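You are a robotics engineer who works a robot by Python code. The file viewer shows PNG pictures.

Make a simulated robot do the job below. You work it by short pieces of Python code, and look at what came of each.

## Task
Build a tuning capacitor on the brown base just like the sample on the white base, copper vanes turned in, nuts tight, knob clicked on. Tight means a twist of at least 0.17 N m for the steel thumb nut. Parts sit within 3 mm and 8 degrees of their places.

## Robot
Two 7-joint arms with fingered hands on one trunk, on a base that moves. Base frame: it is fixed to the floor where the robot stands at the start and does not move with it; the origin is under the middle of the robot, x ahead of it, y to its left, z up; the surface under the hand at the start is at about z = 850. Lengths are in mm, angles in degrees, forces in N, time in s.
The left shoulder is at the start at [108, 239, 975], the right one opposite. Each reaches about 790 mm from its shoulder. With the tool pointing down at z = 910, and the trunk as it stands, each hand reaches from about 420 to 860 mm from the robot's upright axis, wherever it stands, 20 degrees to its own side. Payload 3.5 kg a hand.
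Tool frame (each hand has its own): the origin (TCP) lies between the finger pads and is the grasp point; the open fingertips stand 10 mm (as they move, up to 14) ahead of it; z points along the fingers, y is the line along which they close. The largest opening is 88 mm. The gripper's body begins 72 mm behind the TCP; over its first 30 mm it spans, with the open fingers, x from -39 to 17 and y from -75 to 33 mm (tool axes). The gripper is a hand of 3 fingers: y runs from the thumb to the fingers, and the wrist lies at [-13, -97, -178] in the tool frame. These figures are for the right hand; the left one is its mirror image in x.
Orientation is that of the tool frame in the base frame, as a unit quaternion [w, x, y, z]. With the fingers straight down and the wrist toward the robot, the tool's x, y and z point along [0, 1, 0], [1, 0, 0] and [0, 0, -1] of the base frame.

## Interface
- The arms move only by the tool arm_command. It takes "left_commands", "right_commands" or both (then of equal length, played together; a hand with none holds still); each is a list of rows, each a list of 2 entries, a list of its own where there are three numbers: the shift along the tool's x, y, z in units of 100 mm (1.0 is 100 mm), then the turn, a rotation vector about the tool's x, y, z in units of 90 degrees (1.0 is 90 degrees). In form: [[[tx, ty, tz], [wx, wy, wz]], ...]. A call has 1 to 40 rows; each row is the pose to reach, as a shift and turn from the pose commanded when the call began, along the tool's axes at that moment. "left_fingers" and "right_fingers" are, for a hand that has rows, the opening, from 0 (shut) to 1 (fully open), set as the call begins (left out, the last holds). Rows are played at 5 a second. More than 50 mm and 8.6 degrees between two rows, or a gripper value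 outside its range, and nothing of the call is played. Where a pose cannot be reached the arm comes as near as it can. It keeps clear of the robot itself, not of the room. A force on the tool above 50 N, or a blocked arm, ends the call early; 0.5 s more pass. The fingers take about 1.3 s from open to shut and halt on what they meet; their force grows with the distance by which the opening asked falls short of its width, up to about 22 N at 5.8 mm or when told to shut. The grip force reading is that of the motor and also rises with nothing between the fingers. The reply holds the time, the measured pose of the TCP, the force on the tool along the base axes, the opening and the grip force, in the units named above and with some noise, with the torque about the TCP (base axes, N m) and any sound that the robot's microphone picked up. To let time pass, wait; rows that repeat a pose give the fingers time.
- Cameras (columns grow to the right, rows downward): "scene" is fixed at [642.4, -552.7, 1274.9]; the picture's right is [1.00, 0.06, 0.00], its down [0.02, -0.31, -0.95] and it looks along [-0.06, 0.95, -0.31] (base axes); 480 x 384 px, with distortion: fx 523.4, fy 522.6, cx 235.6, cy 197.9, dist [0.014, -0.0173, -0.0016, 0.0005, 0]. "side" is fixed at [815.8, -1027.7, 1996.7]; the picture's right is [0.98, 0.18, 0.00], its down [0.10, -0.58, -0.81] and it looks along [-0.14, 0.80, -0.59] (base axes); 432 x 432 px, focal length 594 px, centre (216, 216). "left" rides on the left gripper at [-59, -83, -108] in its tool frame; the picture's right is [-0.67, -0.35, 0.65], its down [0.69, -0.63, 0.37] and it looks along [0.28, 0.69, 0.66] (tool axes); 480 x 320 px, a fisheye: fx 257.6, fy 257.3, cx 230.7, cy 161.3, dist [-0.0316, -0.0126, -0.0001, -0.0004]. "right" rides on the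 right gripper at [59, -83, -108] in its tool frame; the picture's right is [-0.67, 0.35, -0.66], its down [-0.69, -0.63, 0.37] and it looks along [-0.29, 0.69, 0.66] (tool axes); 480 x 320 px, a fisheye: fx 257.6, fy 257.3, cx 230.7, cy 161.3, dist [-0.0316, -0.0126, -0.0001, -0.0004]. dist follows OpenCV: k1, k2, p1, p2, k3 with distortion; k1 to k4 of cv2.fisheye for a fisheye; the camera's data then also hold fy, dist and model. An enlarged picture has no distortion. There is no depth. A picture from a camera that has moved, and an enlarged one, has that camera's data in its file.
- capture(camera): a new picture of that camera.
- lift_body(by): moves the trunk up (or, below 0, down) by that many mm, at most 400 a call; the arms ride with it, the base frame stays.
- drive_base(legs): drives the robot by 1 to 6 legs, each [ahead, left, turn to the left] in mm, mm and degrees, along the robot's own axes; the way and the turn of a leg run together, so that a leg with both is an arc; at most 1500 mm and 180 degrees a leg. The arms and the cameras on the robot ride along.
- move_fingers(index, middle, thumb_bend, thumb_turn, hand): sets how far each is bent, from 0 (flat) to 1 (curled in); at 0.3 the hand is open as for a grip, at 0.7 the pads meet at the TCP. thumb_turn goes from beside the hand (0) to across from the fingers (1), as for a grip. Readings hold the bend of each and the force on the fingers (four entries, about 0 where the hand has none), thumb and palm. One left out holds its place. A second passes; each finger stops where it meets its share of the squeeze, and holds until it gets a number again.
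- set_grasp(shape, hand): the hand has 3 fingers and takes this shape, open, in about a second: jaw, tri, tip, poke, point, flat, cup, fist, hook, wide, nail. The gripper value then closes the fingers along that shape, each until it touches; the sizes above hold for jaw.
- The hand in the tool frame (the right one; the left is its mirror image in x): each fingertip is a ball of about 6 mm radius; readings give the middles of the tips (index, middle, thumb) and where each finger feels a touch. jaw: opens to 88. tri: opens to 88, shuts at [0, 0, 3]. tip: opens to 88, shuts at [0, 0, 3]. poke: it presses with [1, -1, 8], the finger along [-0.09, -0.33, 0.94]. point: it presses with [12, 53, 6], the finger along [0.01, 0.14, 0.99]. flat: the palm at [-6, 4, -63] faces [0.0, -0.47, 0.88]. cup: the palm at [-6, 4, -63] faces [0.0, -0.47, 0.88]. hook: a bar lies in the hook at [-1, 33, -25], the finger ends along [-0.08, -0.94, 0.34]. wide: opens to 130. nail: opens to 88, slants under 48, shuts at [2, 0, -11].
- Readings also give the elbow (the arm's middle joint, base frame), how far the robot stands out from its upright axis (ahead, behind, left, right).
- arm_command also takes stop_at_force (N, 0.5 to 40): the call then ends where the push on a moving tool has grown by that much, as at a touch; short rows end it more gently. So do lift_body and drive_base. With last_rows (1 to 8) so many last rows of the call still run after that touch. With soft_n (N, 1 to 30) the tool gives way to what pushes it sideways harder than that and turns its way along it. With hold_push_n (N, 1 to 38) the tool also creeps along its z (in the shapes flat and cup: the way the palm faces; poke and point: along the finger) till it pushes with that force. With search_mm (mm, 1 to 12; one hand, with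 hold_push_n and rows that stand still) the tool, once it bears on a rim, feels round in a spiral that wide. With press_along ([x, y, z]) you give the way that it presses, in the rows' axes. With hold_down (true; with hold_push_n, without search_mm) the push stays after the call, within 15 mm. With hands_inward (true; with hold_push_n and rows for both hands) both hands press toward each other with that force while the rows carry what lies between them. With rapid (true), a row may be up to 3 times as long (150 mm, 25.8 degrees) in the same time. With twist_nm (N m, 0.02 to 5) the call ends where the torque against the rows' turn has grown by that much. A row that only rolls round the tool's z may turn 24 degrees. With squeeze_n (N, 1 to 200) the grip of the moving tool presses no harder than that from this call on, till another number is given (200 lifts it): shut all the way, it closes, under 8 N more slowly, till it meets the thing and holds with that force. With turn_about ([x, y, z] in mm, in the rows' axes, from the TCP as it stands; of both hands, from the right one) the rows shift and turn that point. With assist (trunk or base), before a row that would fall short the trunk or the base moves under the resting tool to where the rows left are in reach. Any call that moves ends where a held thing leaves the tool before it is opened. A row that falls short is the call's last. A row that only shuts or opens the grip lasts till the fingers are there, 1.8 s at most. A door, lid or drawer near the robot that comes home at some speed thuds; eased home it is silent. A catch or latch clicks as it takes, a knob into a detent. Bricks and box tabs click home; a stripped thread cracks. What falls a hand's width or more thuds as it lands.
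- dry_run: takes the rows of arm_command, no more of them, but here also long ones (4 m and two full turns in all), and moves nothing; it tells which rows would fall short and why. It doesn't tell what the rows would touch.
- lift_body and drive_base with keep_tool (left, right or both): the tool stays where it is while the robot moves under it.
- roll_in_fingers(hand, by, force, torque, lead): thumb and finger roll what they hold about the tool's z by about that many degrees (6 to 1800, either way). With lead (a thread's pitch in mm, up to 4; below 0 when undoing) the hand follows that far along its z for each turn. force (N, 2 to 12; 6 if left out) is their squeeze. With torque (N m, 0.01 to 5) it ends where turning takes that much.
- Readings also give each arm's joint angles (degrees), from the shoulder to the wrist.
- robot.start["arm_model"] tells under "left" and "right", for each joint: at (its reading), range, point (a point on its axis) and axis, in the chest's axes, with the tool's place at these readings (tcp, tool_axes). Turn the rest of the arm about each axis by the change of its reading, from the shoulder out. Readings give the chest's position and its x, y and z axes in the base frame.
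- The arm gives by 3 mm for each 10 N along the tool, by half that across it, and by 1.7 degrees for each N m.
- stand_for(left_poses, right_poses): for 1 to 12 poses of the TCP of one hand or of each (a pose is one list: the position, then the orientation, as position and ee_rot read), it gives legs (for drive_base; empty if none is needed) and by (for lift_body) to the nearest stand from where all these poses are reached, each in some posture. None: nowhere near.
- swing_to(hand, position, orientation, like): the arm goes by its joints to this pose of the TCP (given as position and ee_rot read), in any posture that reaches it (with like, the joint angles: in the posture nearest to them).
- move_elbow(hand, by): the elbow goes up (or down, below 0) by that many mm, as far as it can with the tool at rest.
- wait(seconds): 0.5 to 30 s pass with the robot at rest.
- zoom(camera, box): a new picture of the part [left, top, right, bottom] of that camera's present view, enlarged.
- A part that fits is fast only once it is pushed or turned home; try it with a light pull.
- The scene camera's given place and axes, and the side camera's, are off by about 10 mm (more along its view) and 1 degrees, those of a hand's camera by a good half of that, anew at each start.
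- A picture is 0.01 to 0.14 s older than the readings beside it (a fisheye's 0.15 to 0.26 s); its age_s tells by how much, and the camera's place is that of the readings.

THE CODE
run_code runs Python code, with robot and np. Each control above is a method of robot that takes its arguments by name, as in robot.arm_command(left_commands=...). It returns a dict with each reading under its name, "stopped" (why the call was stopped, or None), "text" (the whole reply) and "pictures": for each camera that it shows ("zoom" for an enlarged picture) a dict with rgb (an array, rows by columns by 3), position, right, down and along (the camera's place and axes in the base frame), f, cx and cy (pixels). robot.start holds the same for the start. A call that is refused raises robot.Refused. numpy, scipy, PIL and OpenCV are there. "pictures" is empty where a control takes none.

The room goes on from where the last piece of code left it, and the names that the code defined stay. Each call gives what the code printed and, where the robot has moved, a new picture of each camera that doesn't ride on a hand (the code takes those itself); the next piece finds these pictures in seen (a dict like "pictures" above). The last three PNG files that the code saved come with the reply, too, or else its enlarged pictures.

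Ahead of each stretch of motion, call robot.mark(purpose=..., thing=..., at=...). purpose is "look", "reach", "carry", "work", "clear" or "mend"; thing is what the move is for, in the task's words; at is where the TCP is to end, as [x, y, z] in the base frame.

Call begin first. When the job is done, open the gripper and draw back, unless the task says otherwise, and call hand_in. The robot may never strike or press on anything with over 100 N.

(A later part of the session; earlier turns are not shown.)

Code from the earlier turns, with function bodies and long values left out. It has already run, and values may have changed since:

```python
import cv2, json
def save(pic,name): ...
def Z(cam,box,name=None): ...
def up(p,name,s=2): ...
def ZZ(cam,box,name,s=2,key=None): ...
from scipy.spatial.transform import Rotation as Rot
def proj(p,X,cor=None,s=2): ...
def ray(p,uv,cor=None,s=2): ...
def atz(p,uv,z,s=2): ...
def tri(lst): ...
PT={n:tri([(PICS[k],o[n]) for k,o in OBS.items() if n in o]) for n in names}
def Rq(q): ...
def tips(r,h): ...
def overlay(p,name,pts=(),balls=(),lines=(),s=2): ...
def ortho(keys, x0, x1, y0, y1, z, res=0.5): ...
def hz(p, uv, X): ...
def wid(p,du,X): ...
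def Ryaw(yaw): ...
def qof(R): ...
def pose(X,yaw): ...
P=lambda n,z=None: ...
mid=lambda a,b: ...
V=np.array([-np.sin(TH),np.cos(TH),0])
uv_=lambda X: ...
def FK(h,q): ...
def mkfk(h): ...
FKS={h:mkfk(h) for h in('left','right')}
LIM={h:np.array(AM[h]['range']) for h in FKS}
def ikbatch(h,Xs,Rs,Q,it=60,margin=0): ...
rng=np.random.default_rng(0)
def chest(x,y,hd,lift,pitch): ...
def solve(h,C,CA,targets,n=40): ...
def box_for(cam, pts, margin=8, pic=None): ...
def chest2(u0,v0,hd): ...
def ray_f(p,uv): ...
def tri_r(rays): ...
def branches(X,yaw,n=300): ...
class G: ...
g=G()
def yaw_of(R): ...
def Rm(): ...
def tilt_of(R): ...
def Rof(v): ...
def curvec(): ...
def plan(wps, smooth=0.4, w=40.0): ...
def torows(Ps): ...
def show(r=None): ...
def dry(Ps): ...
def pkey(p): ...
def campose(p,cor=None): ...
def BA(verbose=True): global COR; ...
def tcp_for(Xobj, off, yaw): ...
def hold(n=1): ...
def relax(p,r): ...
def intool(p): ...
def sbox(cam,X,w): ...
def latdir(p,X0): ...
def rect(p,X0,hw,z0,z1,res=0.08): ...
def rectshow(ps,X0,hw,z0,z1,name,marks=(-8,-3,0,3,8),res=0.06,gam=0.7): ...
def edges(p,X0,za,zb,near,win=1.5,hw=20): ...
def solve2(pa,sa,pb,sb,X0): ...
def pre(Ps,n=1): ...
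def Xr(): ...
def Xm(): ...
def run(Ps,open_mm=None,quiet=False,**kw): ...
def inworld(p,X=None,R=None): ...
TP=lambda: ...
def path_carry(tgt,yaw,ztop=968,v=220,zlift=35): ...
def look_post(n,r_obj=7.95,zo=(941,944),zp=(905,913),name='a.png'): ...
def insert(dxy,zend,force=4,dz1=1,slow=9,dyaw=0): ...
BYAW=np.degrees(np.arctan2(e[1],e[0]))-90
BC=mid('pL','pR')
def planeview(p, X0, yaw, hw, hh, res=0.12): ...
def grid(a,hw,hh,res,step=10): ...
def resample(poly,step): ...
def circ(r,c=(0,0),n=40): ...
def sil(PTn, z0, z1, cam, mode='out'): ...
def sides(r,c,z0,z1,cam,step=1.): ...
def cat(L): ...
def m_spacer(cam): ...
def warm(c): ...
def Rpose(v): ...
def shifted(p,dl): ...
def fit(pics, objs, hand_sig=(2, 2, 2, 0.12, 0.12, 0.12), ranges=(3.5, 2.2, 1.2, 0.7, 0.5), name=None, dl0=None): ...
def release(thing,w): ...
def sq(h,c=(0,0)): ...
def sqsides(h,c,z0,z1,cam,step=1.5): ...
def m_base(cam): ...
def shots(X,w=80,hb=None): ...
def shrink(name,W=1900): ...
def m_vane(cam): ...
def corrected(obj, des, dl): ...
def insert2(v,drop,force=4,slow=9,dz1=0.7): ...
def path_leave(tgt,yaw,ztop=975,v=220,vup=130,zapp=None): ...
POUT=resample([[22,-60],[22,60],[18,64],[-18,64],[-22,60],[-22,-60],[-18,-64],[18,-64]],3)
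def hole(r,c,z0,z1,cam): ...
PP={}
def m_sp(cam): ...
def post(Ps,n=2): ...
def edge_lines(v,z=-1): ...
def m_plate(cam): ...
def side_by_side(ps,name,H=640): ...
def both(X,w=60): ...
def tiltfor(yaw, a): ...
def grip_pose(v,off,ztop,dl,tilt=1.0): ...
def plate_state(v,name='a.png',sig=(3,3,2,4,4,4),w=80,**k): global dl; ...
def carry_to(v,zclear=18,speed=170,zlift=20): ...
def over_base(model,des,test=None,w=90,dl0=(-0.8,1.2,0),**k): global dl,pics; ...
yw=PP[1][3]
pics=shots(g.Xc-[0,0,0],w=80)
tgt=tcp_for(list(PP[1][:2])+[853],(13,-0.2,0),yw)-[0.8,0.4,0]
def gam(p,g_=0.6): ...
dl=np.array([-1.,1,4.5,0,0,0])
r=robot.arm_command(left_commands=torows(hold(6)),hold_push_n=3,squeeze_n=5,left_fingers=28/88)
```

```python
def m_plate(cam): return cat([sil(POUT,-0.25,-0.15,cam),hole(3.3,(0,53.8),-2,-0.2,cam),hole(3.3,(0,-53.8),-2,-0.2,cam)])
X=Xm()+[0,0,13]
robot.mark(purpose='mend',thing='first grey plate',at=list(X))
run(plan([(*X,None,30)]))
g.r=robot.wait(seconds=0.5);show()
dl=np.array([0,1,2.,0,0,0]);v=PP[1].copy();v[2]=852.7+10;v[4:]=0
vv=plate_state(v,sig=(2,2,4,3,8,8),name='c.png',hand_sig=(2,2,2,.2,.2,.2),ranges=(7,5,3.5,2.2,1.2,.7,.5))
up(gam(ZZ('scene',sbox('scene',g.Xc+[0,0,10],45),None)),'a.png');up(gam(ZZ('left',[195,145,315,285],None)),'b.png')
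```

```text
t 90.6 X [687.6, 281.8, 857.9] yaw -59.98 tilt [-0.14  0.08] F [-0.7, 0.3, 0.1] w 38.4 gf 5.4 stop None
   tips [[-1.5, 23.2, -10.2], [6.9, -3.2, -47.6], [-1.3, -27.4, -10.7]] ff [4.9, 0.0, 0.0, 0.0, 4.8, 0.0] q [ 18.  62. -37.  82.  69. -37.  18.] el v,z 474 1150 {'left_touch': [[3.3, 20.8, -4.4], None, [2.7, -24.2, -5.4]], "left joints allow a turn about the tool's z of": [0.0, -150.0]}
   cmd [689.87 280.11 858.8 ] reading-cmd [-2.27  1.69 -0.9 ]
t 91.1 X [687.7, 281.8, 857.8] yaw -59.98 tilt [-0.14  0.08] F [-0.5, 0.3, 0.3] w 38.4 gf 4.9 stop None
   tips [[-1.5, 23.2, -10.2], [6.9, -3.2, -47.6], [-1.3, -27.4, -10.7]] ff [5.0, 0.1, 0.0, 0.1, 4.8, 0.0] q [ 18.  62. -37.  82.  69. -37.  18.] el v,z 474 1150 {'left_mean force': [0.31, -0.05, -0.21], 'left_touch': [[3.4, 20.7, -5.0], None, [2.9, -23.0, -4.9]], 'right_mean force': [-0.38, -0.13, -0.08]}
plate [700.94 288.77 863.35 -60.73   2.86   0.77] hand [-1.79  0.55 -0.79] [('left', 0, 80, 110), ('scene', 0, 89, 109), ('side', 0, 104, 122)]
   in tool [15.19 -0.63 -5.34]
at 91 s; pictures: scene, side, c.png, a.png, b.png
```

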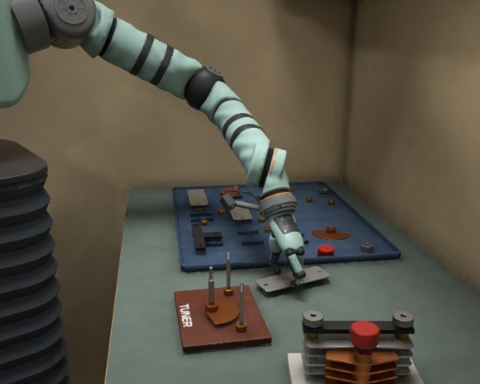

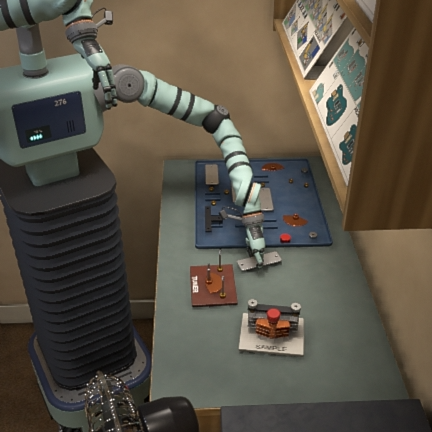

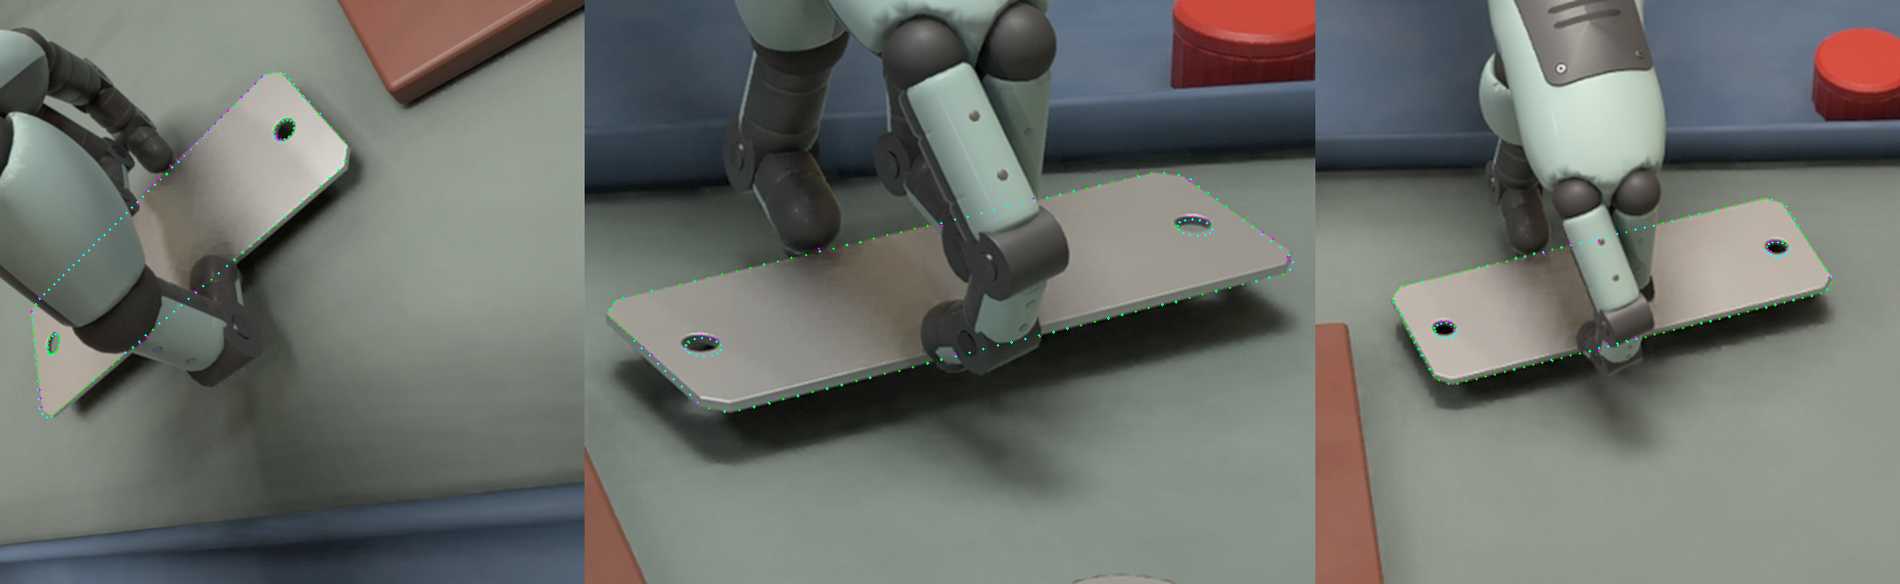

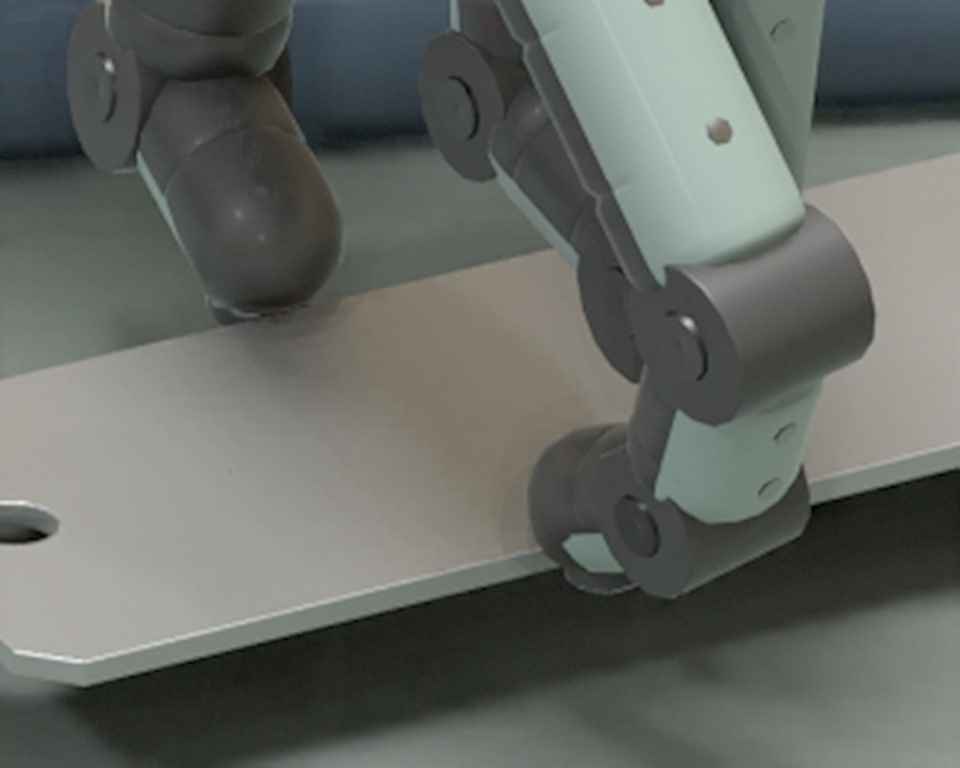

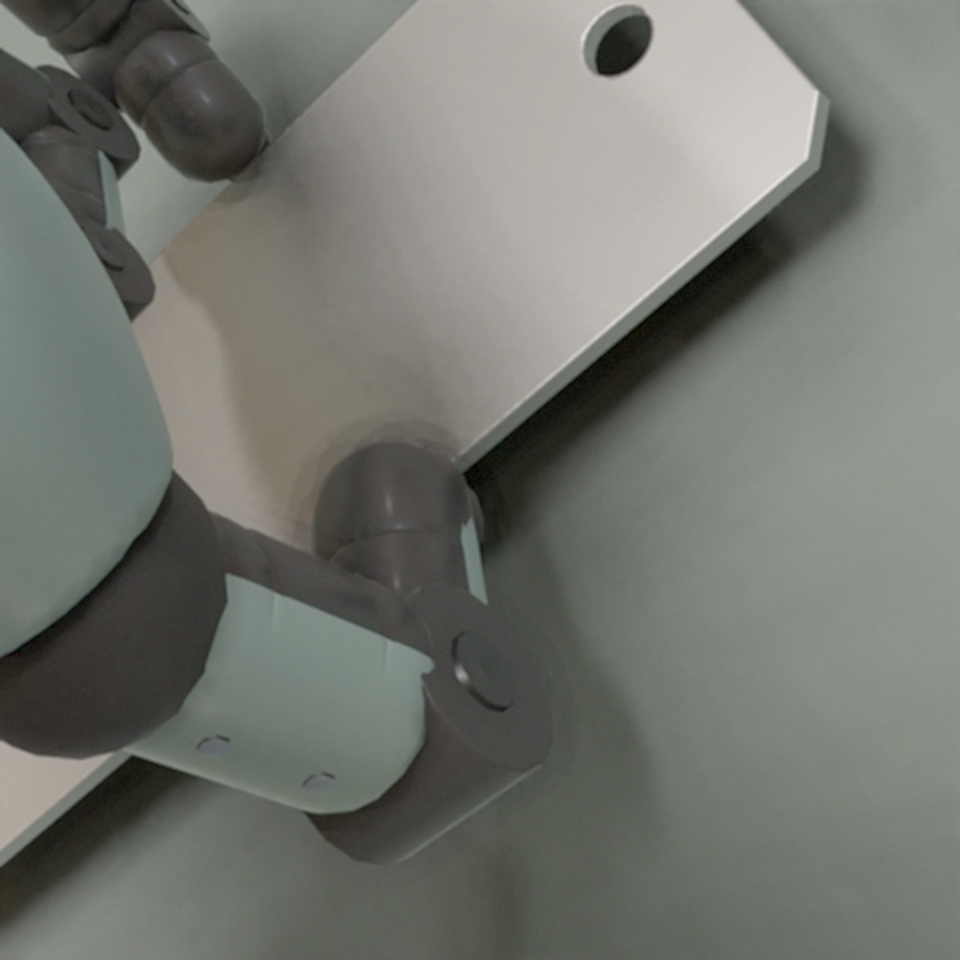

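```python
def m_plate(cam): return cat([sil(POUT,-1.85,-0.15,cam),hole(3.3,(0,53.8),-2,-0.2,cam),hole(3.3,(0,-53.8),-2,-0.2,cam)])
v=vv.copy();v[4:]=0;v[2]=864
vv=plate_state(v,sig=(2,2,2,3,4,4),name='c.png',hand_sig=(2,2,2,.2,.2,.2),ranges=(2.2,1.2,.7,.5))
des=np.array([BC[0],BC[1],941.8,BYAW,0,0])
v=corrected(vv,des,dl);v[:3]+=dl[:3]-[-0.8,1.2,0];print(v)
X=Xm();c=curvec();zt=v[2]+14
Ps=plan([(X[0],X[1],X[2]+30,None,60),(X[0]-10,X[1]-8,zt,c[3]+18,80),(v[0],v[1],zt,v[3],100,v[4:6]),(*v[:4],35)],smooth=0.6,w=28)
print(len(Ps),dry(Ps))
robot.mark(purpose='carry',thing='first grey plate',at=[v[0],v[1],875])
run(Ps)
g.r=robot.wait(seconds=0.5);show()
vv=over_base(m_plate,des)
```

```text
plate [700.53 288.55 864.2  -60.69   0.97  -0.22] hand [-2.49  0.46  0.46] [('left', 0, 97, 112), ('scene', 0, 120, 129), ('side', 0, 110, 131)]
   in tool [15.38 -0.38 -4.94]
[612.37 159.63 937.05  14.59  -0.47  -0.88]
22 every row is in reach
left fingertips at the last pose, as now bent (base frame): [[634.0, 165.0, 946.0], [605.0, 166.0, 982.0], [585.0, 152.0, 946.0]]
t 93.2 X [678.7, 272.7, 939.4] yaw -44.61 tilt [0. 0.] F [0.8, 0.3, 0.0] w 26.3 gf 4.3 stop stopped in row 9 (left hand): the held thing left the tool; the commanded pose is now the measured one
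   tips [[-2.5, 18.3, -11.4], [7.9, -2.9, -41.0], [-1.2, -20.6, -11.2]] ff [0.0, 0.0, 0.1, 0.1, 0.1, 0.0] q [ 17.  68. -30.  99.  58. -59.  57.] el v,z 489 1176 {"left joints allow a turn about the tool's z of": [140.0, -140.0], 'stopped in row 9 (left hand)': 'the held thing left the tool; the commanded pose is now the measured one'}
   cmd [678.7 272.7 939.4] reading-cmd [ 66.33 113.07   2.35]
t 93.8 X [678.4, 272.3, 939.5] yaw -44.61 tilt [ 0.15 -0.06] F [0.2, 1.4, -0.3] w 28.3 gf 0.0 stop None
   tips [[-2.4, 20.6, -11.1], [6.7, -2.6, -38.8], [-2.4, -20.0, -12.7]] ff [0.0, 0.0, 0.0, 0.1, 0.0, 0.0] q [ 17.  68. -30.  99.  58. -59.  57.] el v,z 489 1176 {'left_mean force': [-0.29, 0.05, -0.3], 'right_mean force': [-0.24, -0.07, 0.26]}
thing [607.31 175.91 939.76  15.08   0.16   1.59] sd [0.14 0.24 0.16 0.16 0.15 0.53] 
base [ 0.01  0.04 -0.01  0.01  0.   -0.  ] hand [-0.84  0.84  1.61] [('left', 0, 15, 17), ('left', 1, 55, 58), ('scene', 0, 15, 20), ('scene', 1, 147, 152), ('side', 0, 17, 27), ('side', 1, 157, 167)]
at 94 s; pictures: scene, side, c.png, a.png
```

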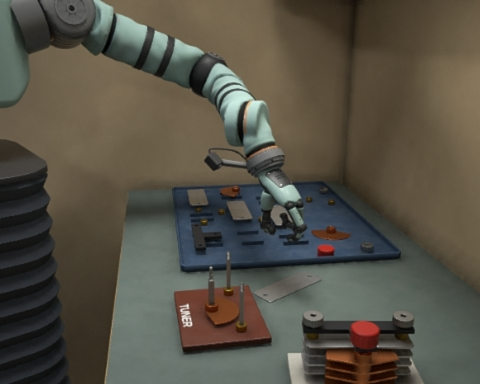

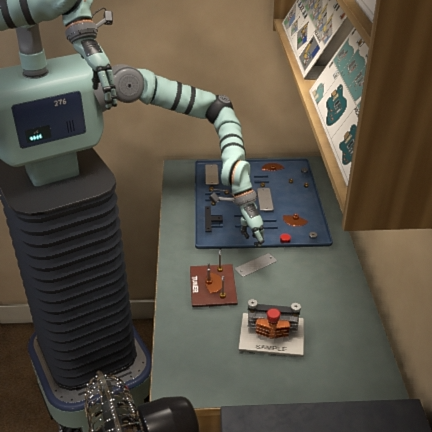

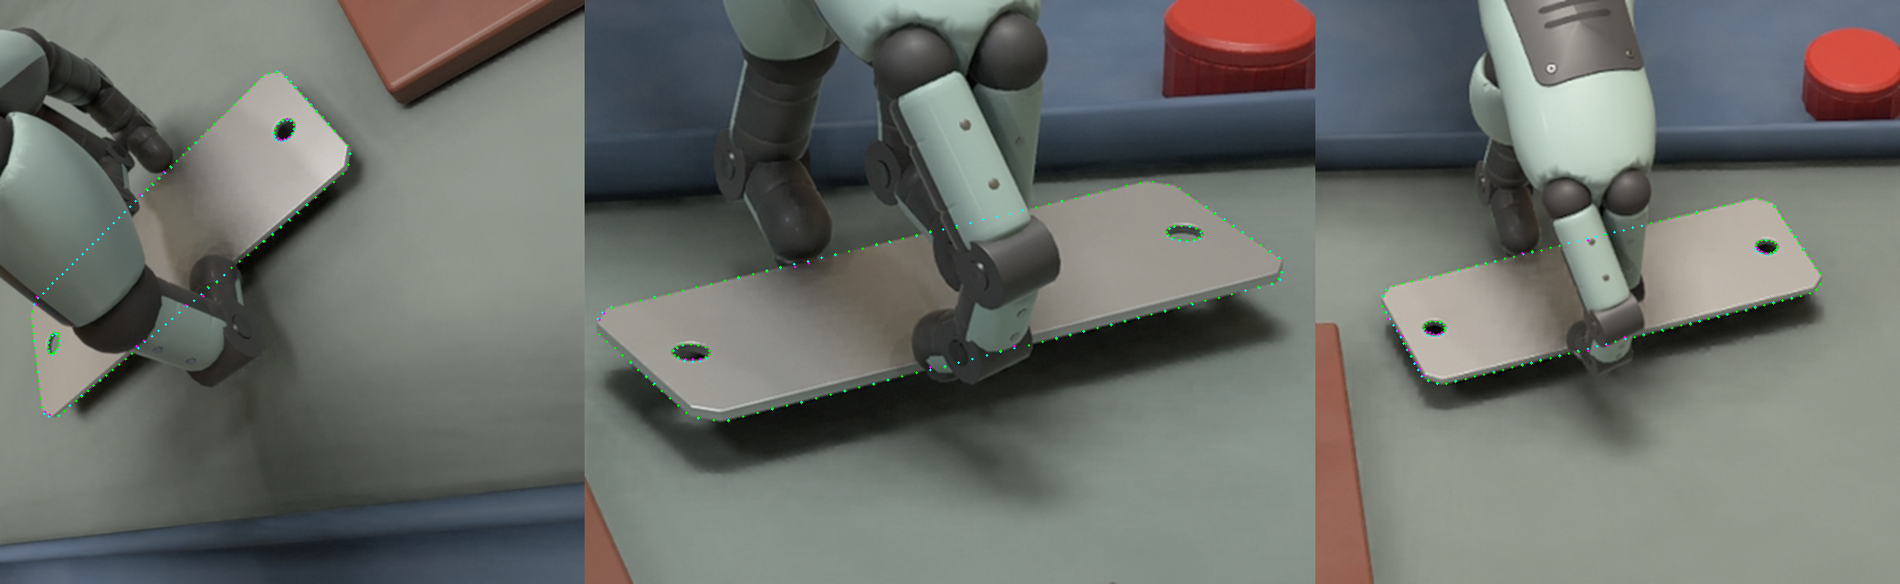

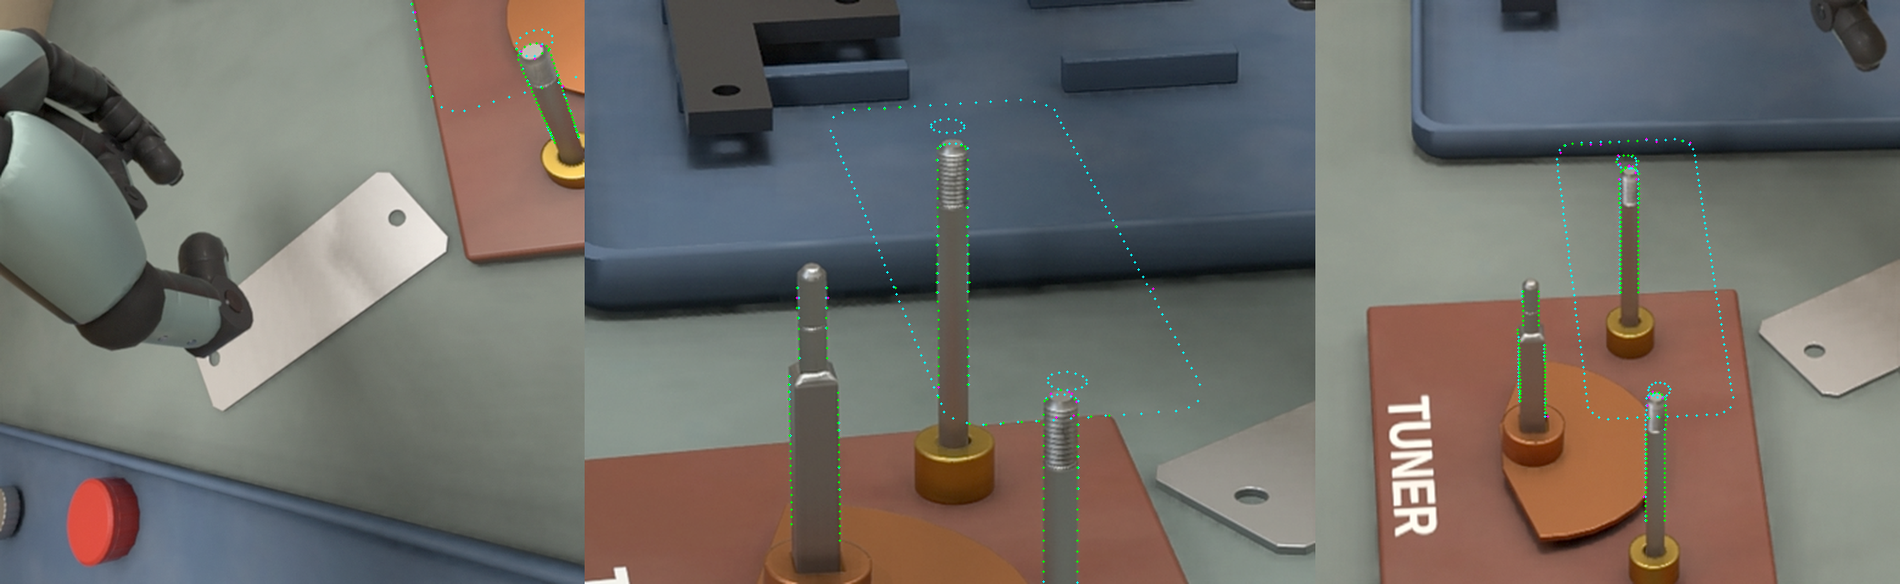

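```python
import re
def parse(t):
    f=lambda k:np.array(json.loads(re.search(r'^'+k+r': (.*)$',t,re.M).group(1)))
    return f('left_position'),f('left_ee_rot'),f('left_joint angles'),f('left_elbow')
LOG=[parse(t) for t in g.log]
C=np.array(g.r['chest position']);CA=np.array(g.r['chest axes']).T
def track(q,poses,k=0.0,qref=None,W=None):
    fk=FKS['left'];q=np.array(q,float);out=[];lo,hi=LIM['left'].T
    for X,R in poses:
        Xs=(X-C)@CA;Rs=CA.T@R
        for it in range(4):
            Xf,Rf,pts,axs=[a[0] for a in fk(q[None])]
            e=np.r_[(Xs-Xf)/300,Rot.from_matrix(Rs@Rf.T).as_rotvec()];J=np.c_[np.cross(axs,Xf-pts)/300,axs].T
            Jp=J.T@np.linalg.inv(J@J.T+1e-6*np.eye(6));dq=np.degrees(Jp@e)
            if it==0 and k: dq+=(np.eye(7)-Jp@J)@(k*(qref-q))
            q=q+dq
        out.append((q.copy(),C+pts@CA.T))
    return out
def line(Xa,Ra,Xb,Rb,n=15):
    w=Rot.from_matrix(Rb@Ra.T).as_rotvec();return [(Xa+(Xb-Xa)*t,Rot.from_rotvec(w*t).as_matrix()@Ra) for t in np.linspace(0,1,n+1)[1:]]
for a,b in zip(LOG[:-1],LOG[1:]):
    if np.linalg.norm(a[0]-b[0])>100:
        q,pts=track(a[2],line(a[0],Rq(a[1]),b[0],Rq(b[1])))[-1]
        print(b[0],'real',b[2].round(),'el v,z %.0f %.0f'%(b[3]@V,b[3][2]),'| pred',q.round(),'%.0f %.0f'%(pts[3]@V,pts[3][2]))
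for i in(2,3,4):
    R=Ryaw(PP[i][3]);print(i,PP[i],{n:((PT[n]-PP[i][:3])@R)[:2].round(1) for n in PT if n[0] in 'S' and np.linalg.norm(PT[n]-PP[i][:3])<80})
    q,pts=track(g.r['left_joint angles'],line(Xr(),Rm(),PP[i][:3]+[0,0,20],R))[-1];print('   pred',q.round(),(pts@V).round(),pts[3][2])
ps_=both([700,265,855],100);side_by_side(ps_,'a.png')
```

```text
[596.5 227.5 951.1] real [  25.   39.  -28.  106.   62. -140.  146.] el v,z 388 1080 | pred [  24.   34.  -24.  104.   57. -139.  140.] 387 1066
[568.  375.6 864.2] real [  -2.   53.  -29.  118.   43. -112.  140.] el v,z 540 1098 | pred [   2.   57.  -35.  117.   45. -110.  143.] 532 1112
[623.1 120.4 949.1] real [  43.   29.  -35.   79.   54. -127.  137.] el v,z 288 1112 | pred [  43.   27.  -33.   76.   51. -125.  134.] 284 1107
[799.6 624.4 890.1] real [   4.   60.    0.   62.   54. -100.  130.] el v,z 525 1140 | pred [  7.  65. -12.  59.  61. -95. 132.] 523 1161
[572.7 162.4 952.6] real [  34.   33.  -36.   98.   62. -139.  146.] el v,z 333 1089 | pred [  31.   27.  -29.   96.   53. -139.  138.] 333 1068
[632.7 460.9 887.6] real [-15.  65. -14. 116.  43. -92. 125.] el v,z 601 1158 | pred [ -4.  79. -34. 115.  46. -85. 138.] 572 1215
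[618.8 248.4 962.5] real [  26.   41.  -26.  104.   67. -144.  142.] el v,z 388 1090 | pred [  25.   37.  -23.  102.   62. -144.  137.] 388 1079
[689.7 280.1 884.2] real [ 19.  65. -36.  86.  71. -40.  21.] el v,z 480 1164 | pred [ 24.  68. -46.  85.  72. -35.  23.] 473 1183
2 [588.82 632.88 866.85  11.81   0.06   0.01] {'S5': array([  3.7, -40.5]), 'S6': array([-59.6,  43.3])}
   pred [-56.  68.   7. 117.  27. -59. 117.] [416. 460. 537. 706. 653. 505. 505.] 1247.8462885931144
3 [682.78 603.3  866.85  11.89   0.1    0.02] {'S6': array([-11.4, -42.6])}
   pred [-37.  75.  -1. 102.  40. -56. 109.] [416. 457. 521. 654. 602. 456. 456.] 1232.8387642847447
4 [479.04 725.77 866.85  11.8    0.09   0.02] {}
   pred [-78.  51.  12. 121.   2. -41. 115.] [416. 461. 551. 757. 729. 620. 619.] 1287.327625374935
at 94 s; pictures: a.png
```

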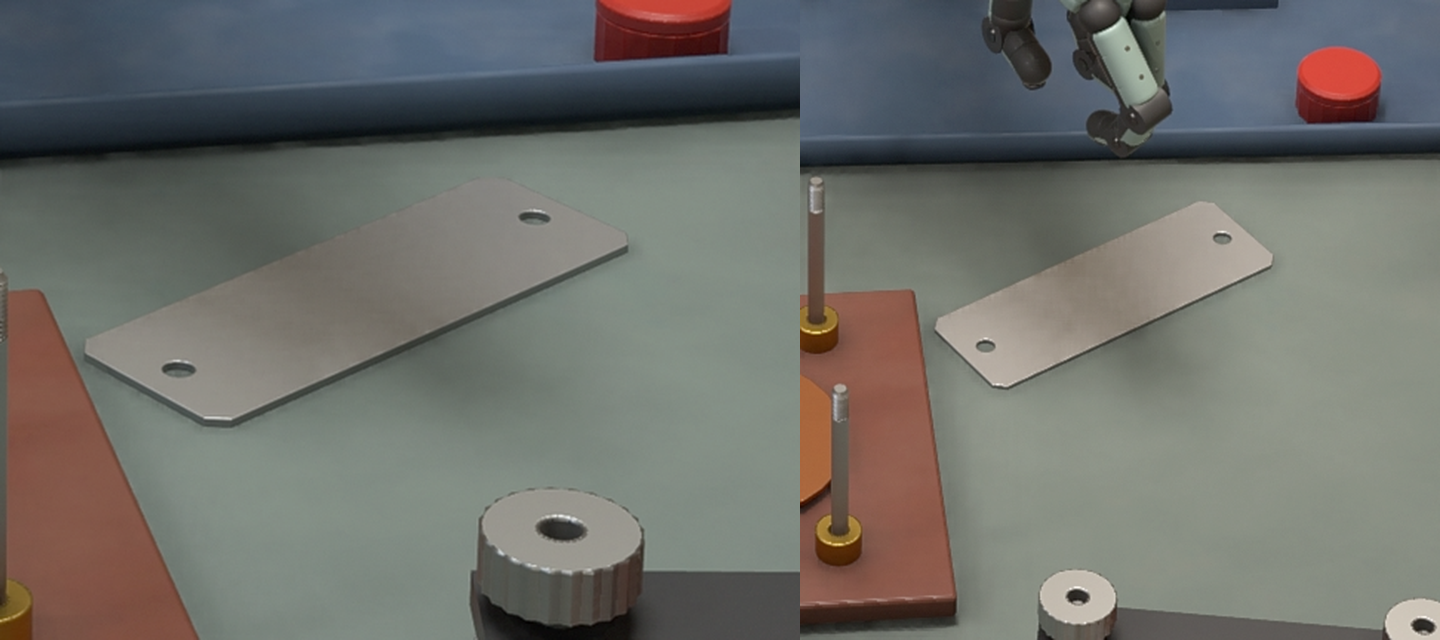

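```python
def manifold(X,yaw,Cc=None,n=400):
    Cc,CAc=(C,CA) if Cc is None else Cc
    Xs=np.repeat([(np.array(X)-Cc)@CAc],n,0);Rs=np.repeat([CAc.T@Ryaw(yaw)],n,0)
    Q0=rng.uniform([-60,-20,-70,20,-30,-150,-60],[70,110,100,140,130,-20,170],(n,7))
    Q,ok,pts=ikbatch('left',Xs,Rs,Q0,it=50);W=Cc+pts@CAc.T;mg=np.minimum(Q-LIM['left'][:,0],LIM['left'][:,1]-Q).min(1)
    m=ok&(Q[:,5]<0)&(np.abs(Q[:,2])<100)&(mg>1);return Q[m],W[m],mg[m]
def summary(X,yaw,Cc=None):
    Q,W,mg=manifold(X,yaw,Cc)
    if not len(Q): return 'none'
    ev=W[:,3]@V;i=mg.argmax();j=np.abs(Q[:,2]).argmin()
    return 'best m%.0f elv %.0f z %.0f | J3~0: m%.0f elv %.0f z %.0f q %s | max elv %.0f'%(mg[i],ev[i],W[i,3,2],mg[j],ev[j],W[j,3,2],Q[j].round(),ev.max())
T2={'P2':(PP[2][:3]+[0,0,20],12),'P3':(PP[3][:3]+[0,0,20],12),'P4':(PP[4][:3]+[0,0,20],12),'S3':(P('S3',890),12),'S4':(P('S4',890),12),'S5':(P('S5',890),12),'S8':(P('S8'),12),'S9':(P('S9'),30),'S10':(P('S10'),30),'N2':(P('N2'),35),'N1':(P('N1'),12),'V1':(P('V1'),-65),'V3':(P('V3'),90),'V4':(P('V4'),100),'pL':(P('pL',960),12),'pR':(P('pR',960),12),'sh-':(P('sh',950),-66),'B':(mid('Bf','Bn'),102)}
for name,Cc in(('now',None),('right100',(C-100*V,CA)),('hd-25',chest2(135,260,-25))):
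    print(name)
    for k,(X,y) in T2.items(): print('  ',k,summary(X,y,Cc))
```

```text
now
   P2 best m26 elv 671 z 1082 | J3~0: m9 elv 678 z 1288 q [-57.  81.  -0. 117.  22. -57. 134.] | max elv 718
   P3 best m41 elv 623 z 1065 | J3~0: m29 elv 656 z 1226 q [-37.  74.   0. 102.  40. -57. 107.] | max elv 666
   P4 best m19 elv 631 z 1075 | J3~0: m1 elv 722 z 1167 q [-65.  17.  32. 122.  36. -48.  53.] | max elv 722
   S3 best m11 elv 707 z 1176 | J3~0: m11 elv 707 z 1176 q [-48.  53.   0. 133.  25. -85. 120.] | max elv 708
   S4 best m12 elv 683 z 1106 | J3~0: m1 elv 745 z 1224 q [-65.  48.   9. 131.  16. -64. 110.] | max elv 745
   S5 best m19 elv 689 z 1100 | J3~0: m5 elv 694 z 1286 q [-61.  77.   0. 124.  18. -63. 137.] | max elv 730
   S8 best m43 elv 598 z 1033 | J3~0: m17 elv 678 z 1255 q [-49.  76.   0.  95.  29. -37. 109.] | max elv 698
   S9 best m58 elv 560 z 1057 | J3~0: m39 elv 635 z 1195 q [-27.  70.   0.  68.  53. -47.  89.] | max elv 637
   S10 best m51 elv 523 z 1250 | J3~0: m50 elv 581 z 1161 q [ -9.  65.   0.  52.  55. -49.  74.] | max elv 581
   N2 best m35 elv 546 z 1221 | J3~0: m34 elv 583 z 1169 q [-10.  67.  -0.  36.  67. -40.  57.] | max elv 583
   N1 best m50 elv 415 z 1215 | J3~0: m49 elv 427 z 1107 q [ 22.  46.  -0.  51.  33. -66.  70.] | max elv 440
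   V1 best m41 elv 397 z 1103 | J3~0: m40 elv 517 z 1144 q [  7.  60.  -0.  42. 120. -65. -55.] | max elv 520
   V3 best m59 elv 552 z 1060 | J3~0: m28 elv 632 z 1194 q [-26.  70.   0.  64.  73. -87. 144.] | max elv 633
   V4 best m38 elv 542 z 1010 | J3~0: m1 elv 695 z 1172 q [ -43.   54.   20.   95.   74. -114.  171.] | max elv 695
   pL best m31 elv 354 z 1014 | J3~0: m30 elv 351 z 1013 q [  19.    7.    0.  105.   20. -131.  103.] | max elv 387
   pR best m37 elv 278 z 1071 | J3~0: m27 elv 264 z 1059 q [  36.    4.    0.   78.   12. -120.  105.] | max elv 286
   sh- best m41 elv 390 z 1024 | J3~0: m41 elv 390 z 1024 q [ 16.  20.  -0. 103.  54. -95.  24.] | max elv 424
   B best m35 elv 494 z 1174 | J3~0: m1 elv 520 z 1112 q [   4.   56.  -29.  109.  126. -163. -101.] | max elv 520
right100
   P2 best m31 elv 527 z 1045 | J3~0: m2 elv 645 z 1224 q [-64.  47.  23. 110.  32. -43.  82.] | max elv 645
   P3 best m43 elv 502 z 1035 | J3~0: m9 elv 565 z 1299 q [-57.  85.  -0.  98.  24. -34. 123.] | max elv 607
   P4 best m31 elv 518 z 1320 | J3~0: m1 elv 612 z 1162 q [-65.  11.  45. 108.  64. -42.  16.] | max elv 612
   S3 best m14 elv 568 z 1095 | J3~0: m1 elv 646 z 1202 q [-65.  37.  16. 129.  20. -60.  94.] | max elv 646
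   S4 best m18 elv 530 z 1077 | J3~0: m1 elv 615 z 1161 q [-65.  13.  34. 122.  40. -49.  47.] | max elv 615
   S5 best m25 elv 527 z 1053 | J3~0: m1 elv 645 z 1198 q [-65.  33.  27. 117.  33. -47.  70.] | max elv 645
   S8 best m43 elv 506 z 1037 | J3~0: m7 elv 595 z 1278 q [-59.  76.   0.  85.  13. -17. 115.] | max elv 620
   S9 best m56 elv 415 z 1059 | J3~0: m32 elv 553 z 1208 q [-34.  70.  -0.  57.  65. -30.  68.] | max elv 557
   S10 best m37 elv 405 z 1100 | J3~0: m36 elv 498 z 1172 q [-14.  67.   0.  38.  72. -36.  49.] | max elv 498
   N2 none
   N1 best m62 elv 387 z 1239 | J3~0: m61 elv 419 z 1121 q [  5.  56.   0.  63.  44. -61.  70.] | max elv 424
   V1 best m34 elv 365 z 1112 | J3~0: m27 elv 454 z 1160 q [ -2.  65.  -0.  35. 137. -70. -68.] | max elv 454
   V3 best m49 elv 428 z 1074 | J3~0: m35 elv 546 z 1200 q [-31.  70.   0.  50.  74. -70. 126.] | max elv 548
   V4 best m45 elv 505 z 1039 | J3~0: m6 elv 586 z 1291 q [-60.  79.  -1.  85.  80. -67. 161.] | max elv 619
   pL best m21 elv 349 z 1001 | J3~0: m21 elv 349 z 1002 q [   3.   16.    0.  123.   35. -138.  109.] | max elv 387
   pR best m32 elv 248 z 1017 | J3~0: m30 elv 245 z 1016 q [  20.    7.    0.  103.   20. -131.  104.] | max elv 280
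   sh- best m25 elv 402 z 1039 | J3~0: m25 elv 402 z 1039 q [  0.  34.   0. 119.  63. -90.  27.] | max elv 425
   B best m26 elv 505 z 1161 | J3~0: m2 elv 516 z 1115 q [ -20.   54.   -9.  118.  113. -162. -114.] | max elv 516
hd-25
   P2 best m34 elv 330 z 1289 | J3~0: m1 elv 529 z 1155 q [-65.   4.  55.  99.  61. -45.  27.] | max elv 529
   P3 best m43 elv 302 z 1304 | J3~0: m2 elv 526 z 1180 q [-64.  25.  45.  89.  56. -41.  46.] | max elv 526
   P4 best m19 elv 413 z 1245 | J3~0: m1 elv 512 z 1149 q [-65. -10.  69.  89.  90. -48. -14.] | max elv 512
   S3 best m23 elv 315 z 1289 | J3~0: m2 elv 495 z 1135 q [-64. -15.  53. 121.  48. -52.  34.] | max elv 495
   S4 best m29 elv 358 z 1266 | J3~0: m1 elv 497 z 1142 q [-65. -16.  62. 109.  68. -48.  10.] | max elv 497
   S5 best m34 elv 334 z 1283 | J3~0: m3 elv 303 z 1258 q [ 167.  134.   56.   96.  -13.  -84. -108.] | max elv 516
   S8 best m34 elv 428 z 1056 | J3~0: m1 elv 527 z 1188 q [-65.  27.  43.  69.  84. -28.   9.] | max elv 527
   S9 best m28 elv 385 z 1198 | J3~0: m14 elv 437 z 1196 q [-52.  56.   1.  29. 140. -20.  -0.] | max elv 443
   S10 none
   N2 none
   N1 best m56 elv 302 z 1053 | J3~0: m24 elv 364 z 1231 q [-42.  73.  -1.  64.  59. -31.  88.] | max elv 387
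   V1 none
   V3 none
   V4 best m34 elv 427 z 1058 | J3~0: m1 elv 526 z 1190 q [-65.  27.  45.  70.  61. -81. 130.] | max elv 526
   pL best m9 elv 342 z 1260 | J3~0: m3 elv 302 z 1310 q [-44.  93.   0. 135.  63. -99. 169.] | max elv 393
   pR best m23 elv 280 z 1095 | J3~0: m18 elv 277 z 1125 q [ -11.   57.    0.  121.   71. -135.  154.] | max elv 280
   sh- best m16 elv 411 z 1216 | J3~0: m5 elv 350 z 1313 q [-61.  86.  15. 127.  28. -32.  79.] | max elv 423
   B best m22 elv 294 z 1323 | J3~0: m3 elv 406 z 1281 q [ -63.   75.   -2.  120.   87.  -90. -142.] | max elv 489
at 94 s; pictures: none, as the robot has not moved
```

```python
Cc=(C-75*V,CA)
for k in('P2','S3','S5','N2','S10','V1','pL'): print(k,summary(*T2[k],Cc))
robot.mark(purpose='reach',thing='first grey plate',at=list(PP[2][:2])+[869])
r=robot.drive_base(legs=[[67,-35,0]],keep_tool='left');g.r=r;show();print(r['robot x, y, heading'],r['chest position'])
C=np.array(g.r['chest position']);CA=np.array(g.r['chest axes']).T
g.r=robot.set_grasp(shape='jaw',hand='left');show()
g.Xc=Xr();g.Rc=Ryaw(yaw_of(Rm()))
gp=grip_pose(PP[2],(11,-0.3),2.9+18,np.zeros(6),tilt=0.6);print(gp)
X=Xm()
Ps=plan([(X[0]-15,X[1]+60,950,yaw_of(g.Rc)+15,180),(gp[0],gp[1],gp[2]+25,gp[3],200,gp[4:]),(*gp[:4],60)]);print(dry(Ps))
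q,pts=track(g.r['left_joint angles'],[(v[:3],Rof(v)) for v in Ps])[-1];print(q.round(),(pts@V).round())
```

```text
P2 best m30 elv 560 z 1051 | J3~0: m1 elv 664 z 1243 q [-65.  55.  18. 113.  26. -46.  97.] | max elv 665
S3 best m13 elv 616 z 1110 | J3~0: m1 elv 630 z 1288 q [-65.  75.  -4. 130.  11. -68. 143.] | max elv 668
S5 best m23 elv 569 z 1065 | J3~0: m1 elv 672 z 1208 q [-65.  39.  23. 120.  28. -50.  83.] | max elv 672
N2 none
S10 best m42 elv 475 z 1235 | J3~0: m41 elv 523 z 1172 q [-14.  67.  -0.  43.  66. -39.  58.] | max elv 523
V1 best m37 elv 368 z 1107 | J3~0: m31 elv 474 z 1157 q [ -0.  64.  -0.  38. 133. -68. -64.] | max elv 475
pL best m25 elv 347 z 1001 | J3~0: m25 elv 347 z 1001 q [   7.   13.    0.  119.   30. -136.  107.] | max elv 386
t 96.1 X [678.5, 273.0, 939.8] yaw -44.72 tilt [-0.02 -0.26] F [-0.3, 0.6, 1.0] w 28.4 gf 0.2 stop None
   tips [[-2.4, 20.6, -11.1], [6.7, -2.6, -38.8], [-2.4, -20.0, -12.7]] ff [0.0, 0.1, 0.0, 0.1, 0.0, 0.0] q [  2.  78. -24. 108.  56. -49.  58.] el v,z 475 1219 {}
[80.0, 299.5, -50.5] [67.0, 315.6, 1289.7]
t 97.0 X [678.6, 272.5, 939.7] yaw -44.72 tilt [-0.02 -0.26] F [-0.5, 0.2, 0.2] w 81.5 gf 0.2 stop None
   tips [[-3.9, 47.9, 3.4], [8.8, 46.2, 3.7], [-1.1, -47.6, 1.9]] ff [0.0, 0.0, 0.0, 0.0, 0.1, 0.0] q [  2.  78. -24. 108.  56. -49.  58.] el v,z 475 1219 {}
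[591.37 622.17 887.75  11.81   0.12  -0.59]
every row is in reach
left fingertips at the last pose, as now bent (base frame): [[639.0, 628.0, 884.0], [637.0, 641.0, 884.0], [544.0, 611.0, 884.0]]
[-66.  60.  15. 114.  22. -46. 107.] [340. 385. 469. 657. 619. 494. 494.]
at 97 s; pictures: scene, side
```

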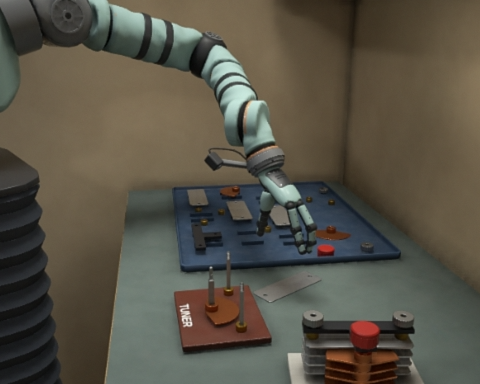

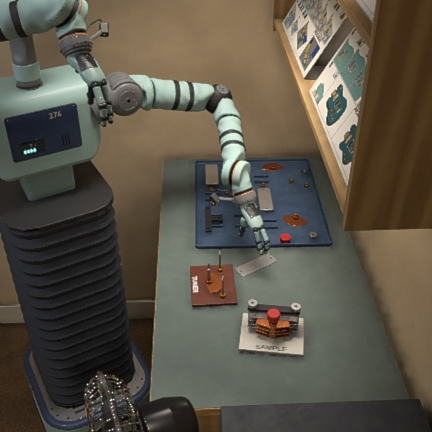

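```python
run(Ps,open_mm=52,squeeze_n=200)
def settle(): g.r=robot.wait(seconds=0.5)
settle()
FIX=(.15,.15,.1,.15,.02,.02)
def localize(objs,name='a.png',w=70,X=None):
    global dl,pics
    pics=shots(objs[0][1][:3] if X is None else X,w=w)
    o,dl,sd=fit(pics,objs,name=name,dl0=Xr()-g.Xc,hand_sig=(2,2,2,.15,.15,.15));shrink(name)
    print('hand',dl,'sd',sd[:3],'reading',Xr()-g.Xc,'\nthing',o[0],g.fitinfo);return o
def sp(n,s=0.3): return (m_spacer,list(PT[n])+[0,0,0],(s,s,.1,.01,.01,.01),warm)
o=localize([(m_plate,PP[2],(.5,.5,.05,.5,.02,.02),None),sp('S5')]);PP[2]=o[0]
psc=ZZ('scene',sbox('scene',g.Xc-[0,0,8],50),None);overlay(psc,'b.png',balls=[(t+dl[:3],6.3) for t in TP()])
```

```text
t 101.2 X [592.0, 622.2, 885.6] yaw 12.02 tilt [ 0.08 -0.81] F [0.3, 0.6, 0.3] w 51.6 gf 0.1 stop None
   tips [[-4.6, 31.3, 2.5], [9.5, 31.6, 2.2], [0.3, -31.3, 2.7]] ff [0.1, 0.1, 0.0, 0.0, 0.0, 0.0] q [-58.  42.  24. 114.  32. -52.  81.] el v,z 658 1193 {"left joints allow a turn about the tool's z of": [20.0, -180.0]}
   cmd [591.37 622.17 887.75] reading-cmd [ 0.63  0.03 -2.15]
hand [ 0.75 -1.33  1.19 -0.02 -0.07  0.01] sd [0.14 0.17 0.21] reading [ 0.03 -0.77 -0.45] 
thing [588.9  632.23 866.82  11.79   0.06   0.01] [('left', 0, 87, 111), ('left', 1, 35, 35), ('scene', 0, 114, 129), ('scene', 1, 37, 40), ('side', 0, 128, 138), ('side', 1, 43, 47)]
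at 102 s; pictures: scene, side, a.png, b.png
```

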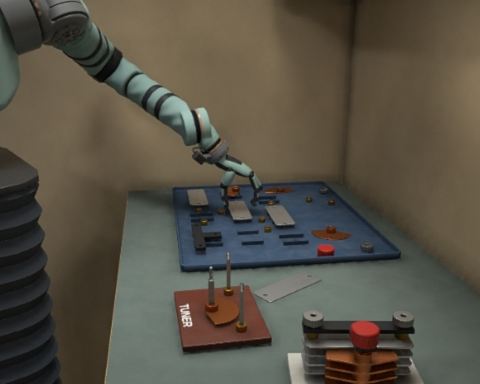

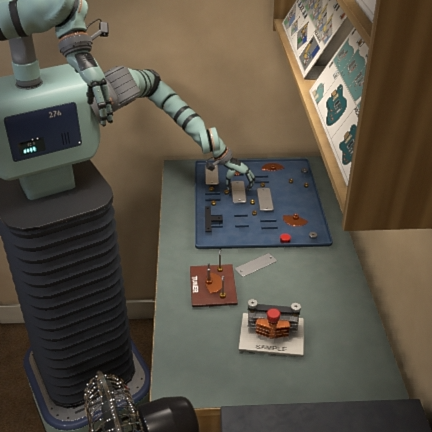

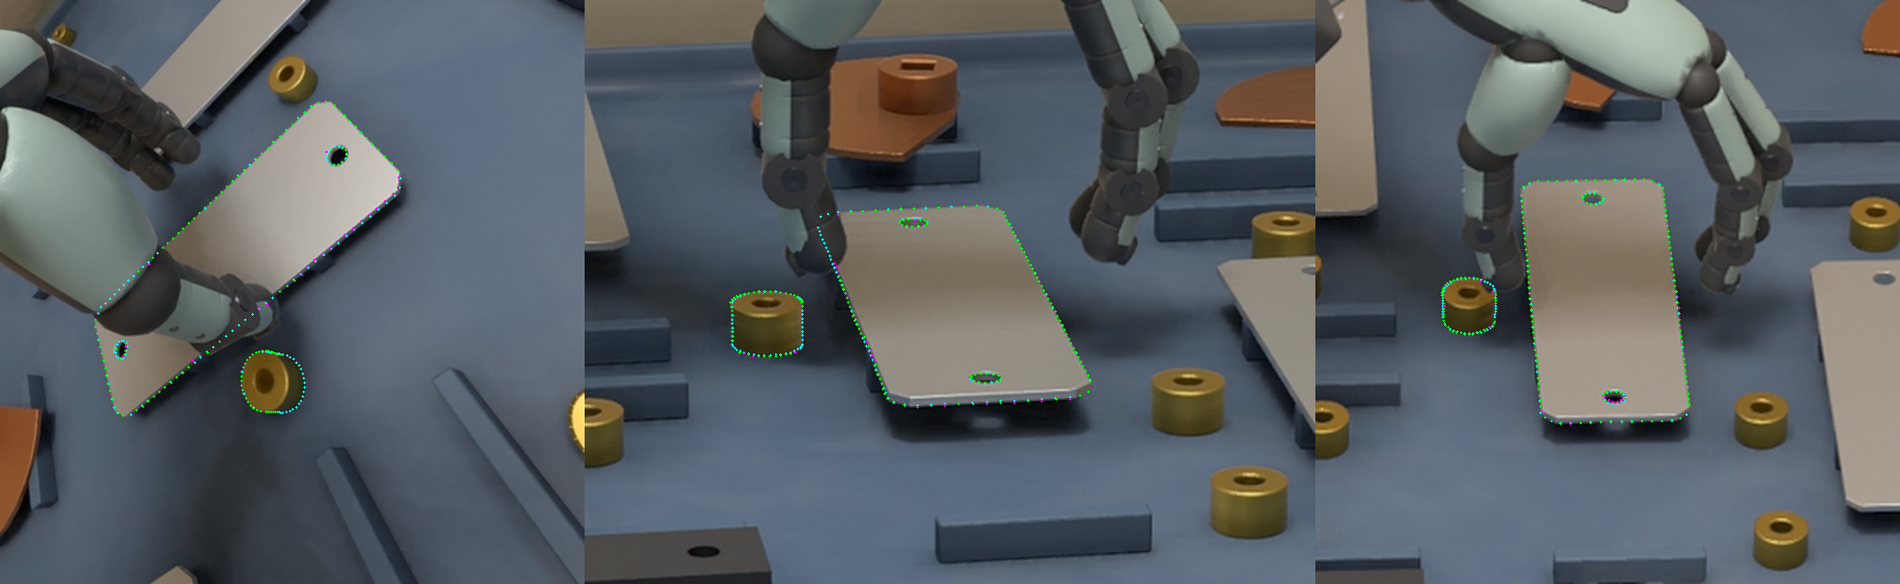

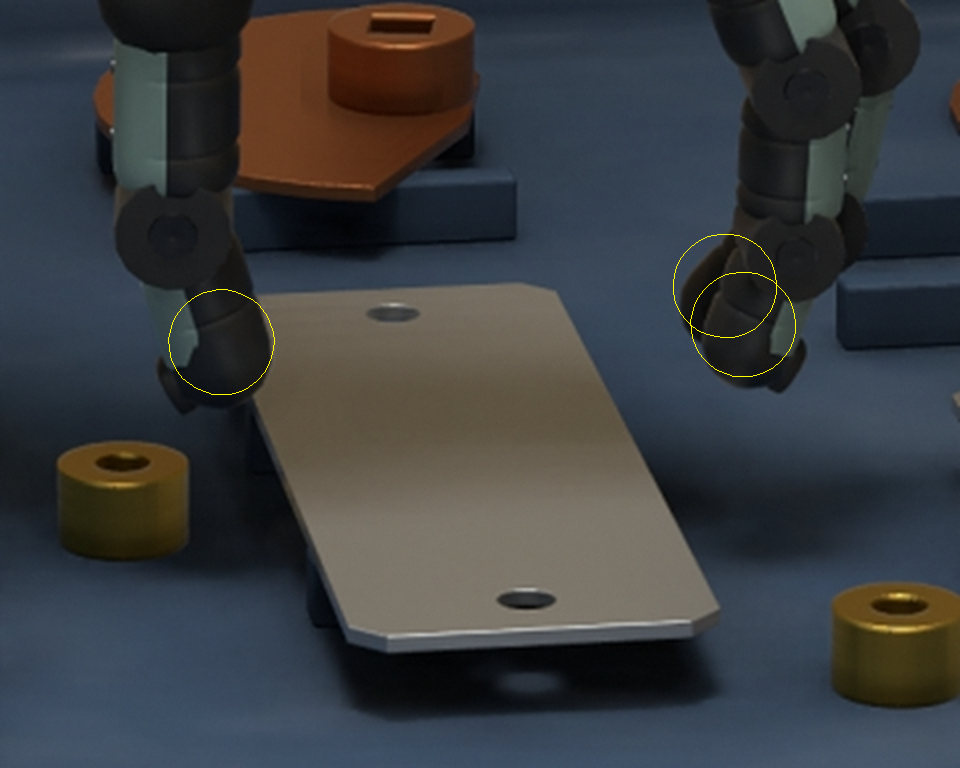

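```python
gp=grip_pose(PP[2],(11,-0.3),3.4,dl,tilt=1.0)
run(plan([(*gp[:4],40,gp[4:])]));settle()
o=localize([(m_plate,PP[2],(.5,.5,.05,.5,.02,.02),None),sp('S5')]);PP[2]=o[0]
print('in tool',(o[0][:3]-g.Xc-dl[:3])@g.Rc)
psc=ZZ('scene',sbox('scene',g.Xc-[0,0,3],50),None);overlay(psc,'b.png',balls=[(t+dl[:3]-[0,0,1.7],6.3) for t in TP()],lines=edge_lines(PP[2]))
```

```text
t 103.0 X [590.7, 622.6, 868.5] yaw 12.02 tilt [ 0.08 -0.81] F [-0.3, -0.3, -0.5] w 51.6 gf 0.0 stop None
   tips [[-4.6, 31.3, 2.5], [9.5, 31.6, 2.2], [0.3, -31.3, 2.7]] ff [0.1, 0.0, 0.1, 0.0, 0.0, 0.0] q [-56.  41.  22. 111.  29. -50.  80.] el v,z 654 1179 {"left joints allow a turn about the tool's z of": [310.0, -180.0]}
   cmd [590.7  622.85 869.03] reading-cmd [ 0.   -0.25 -0.53]
hand [ 0.76 -1.39  0.46 -0.04  0.07  0.11] sd [0.13 0.17 0.18] reading [ 0.   -0.25 -0.53] 
thing [588.9  632.22 866.81  11.78   0.06   0.01] [('left', 0, 101, 108), ('left', 1, 24, 28), ('scene', 0, 122, 137), ('scene', 1, 24, 31), ('side', 0, 124, 135), ('side', 1, 22, 26)]
in tool [11.05 -0.35  2.68]
at 103 s; pictures: scene, side, a.png, b.png
```

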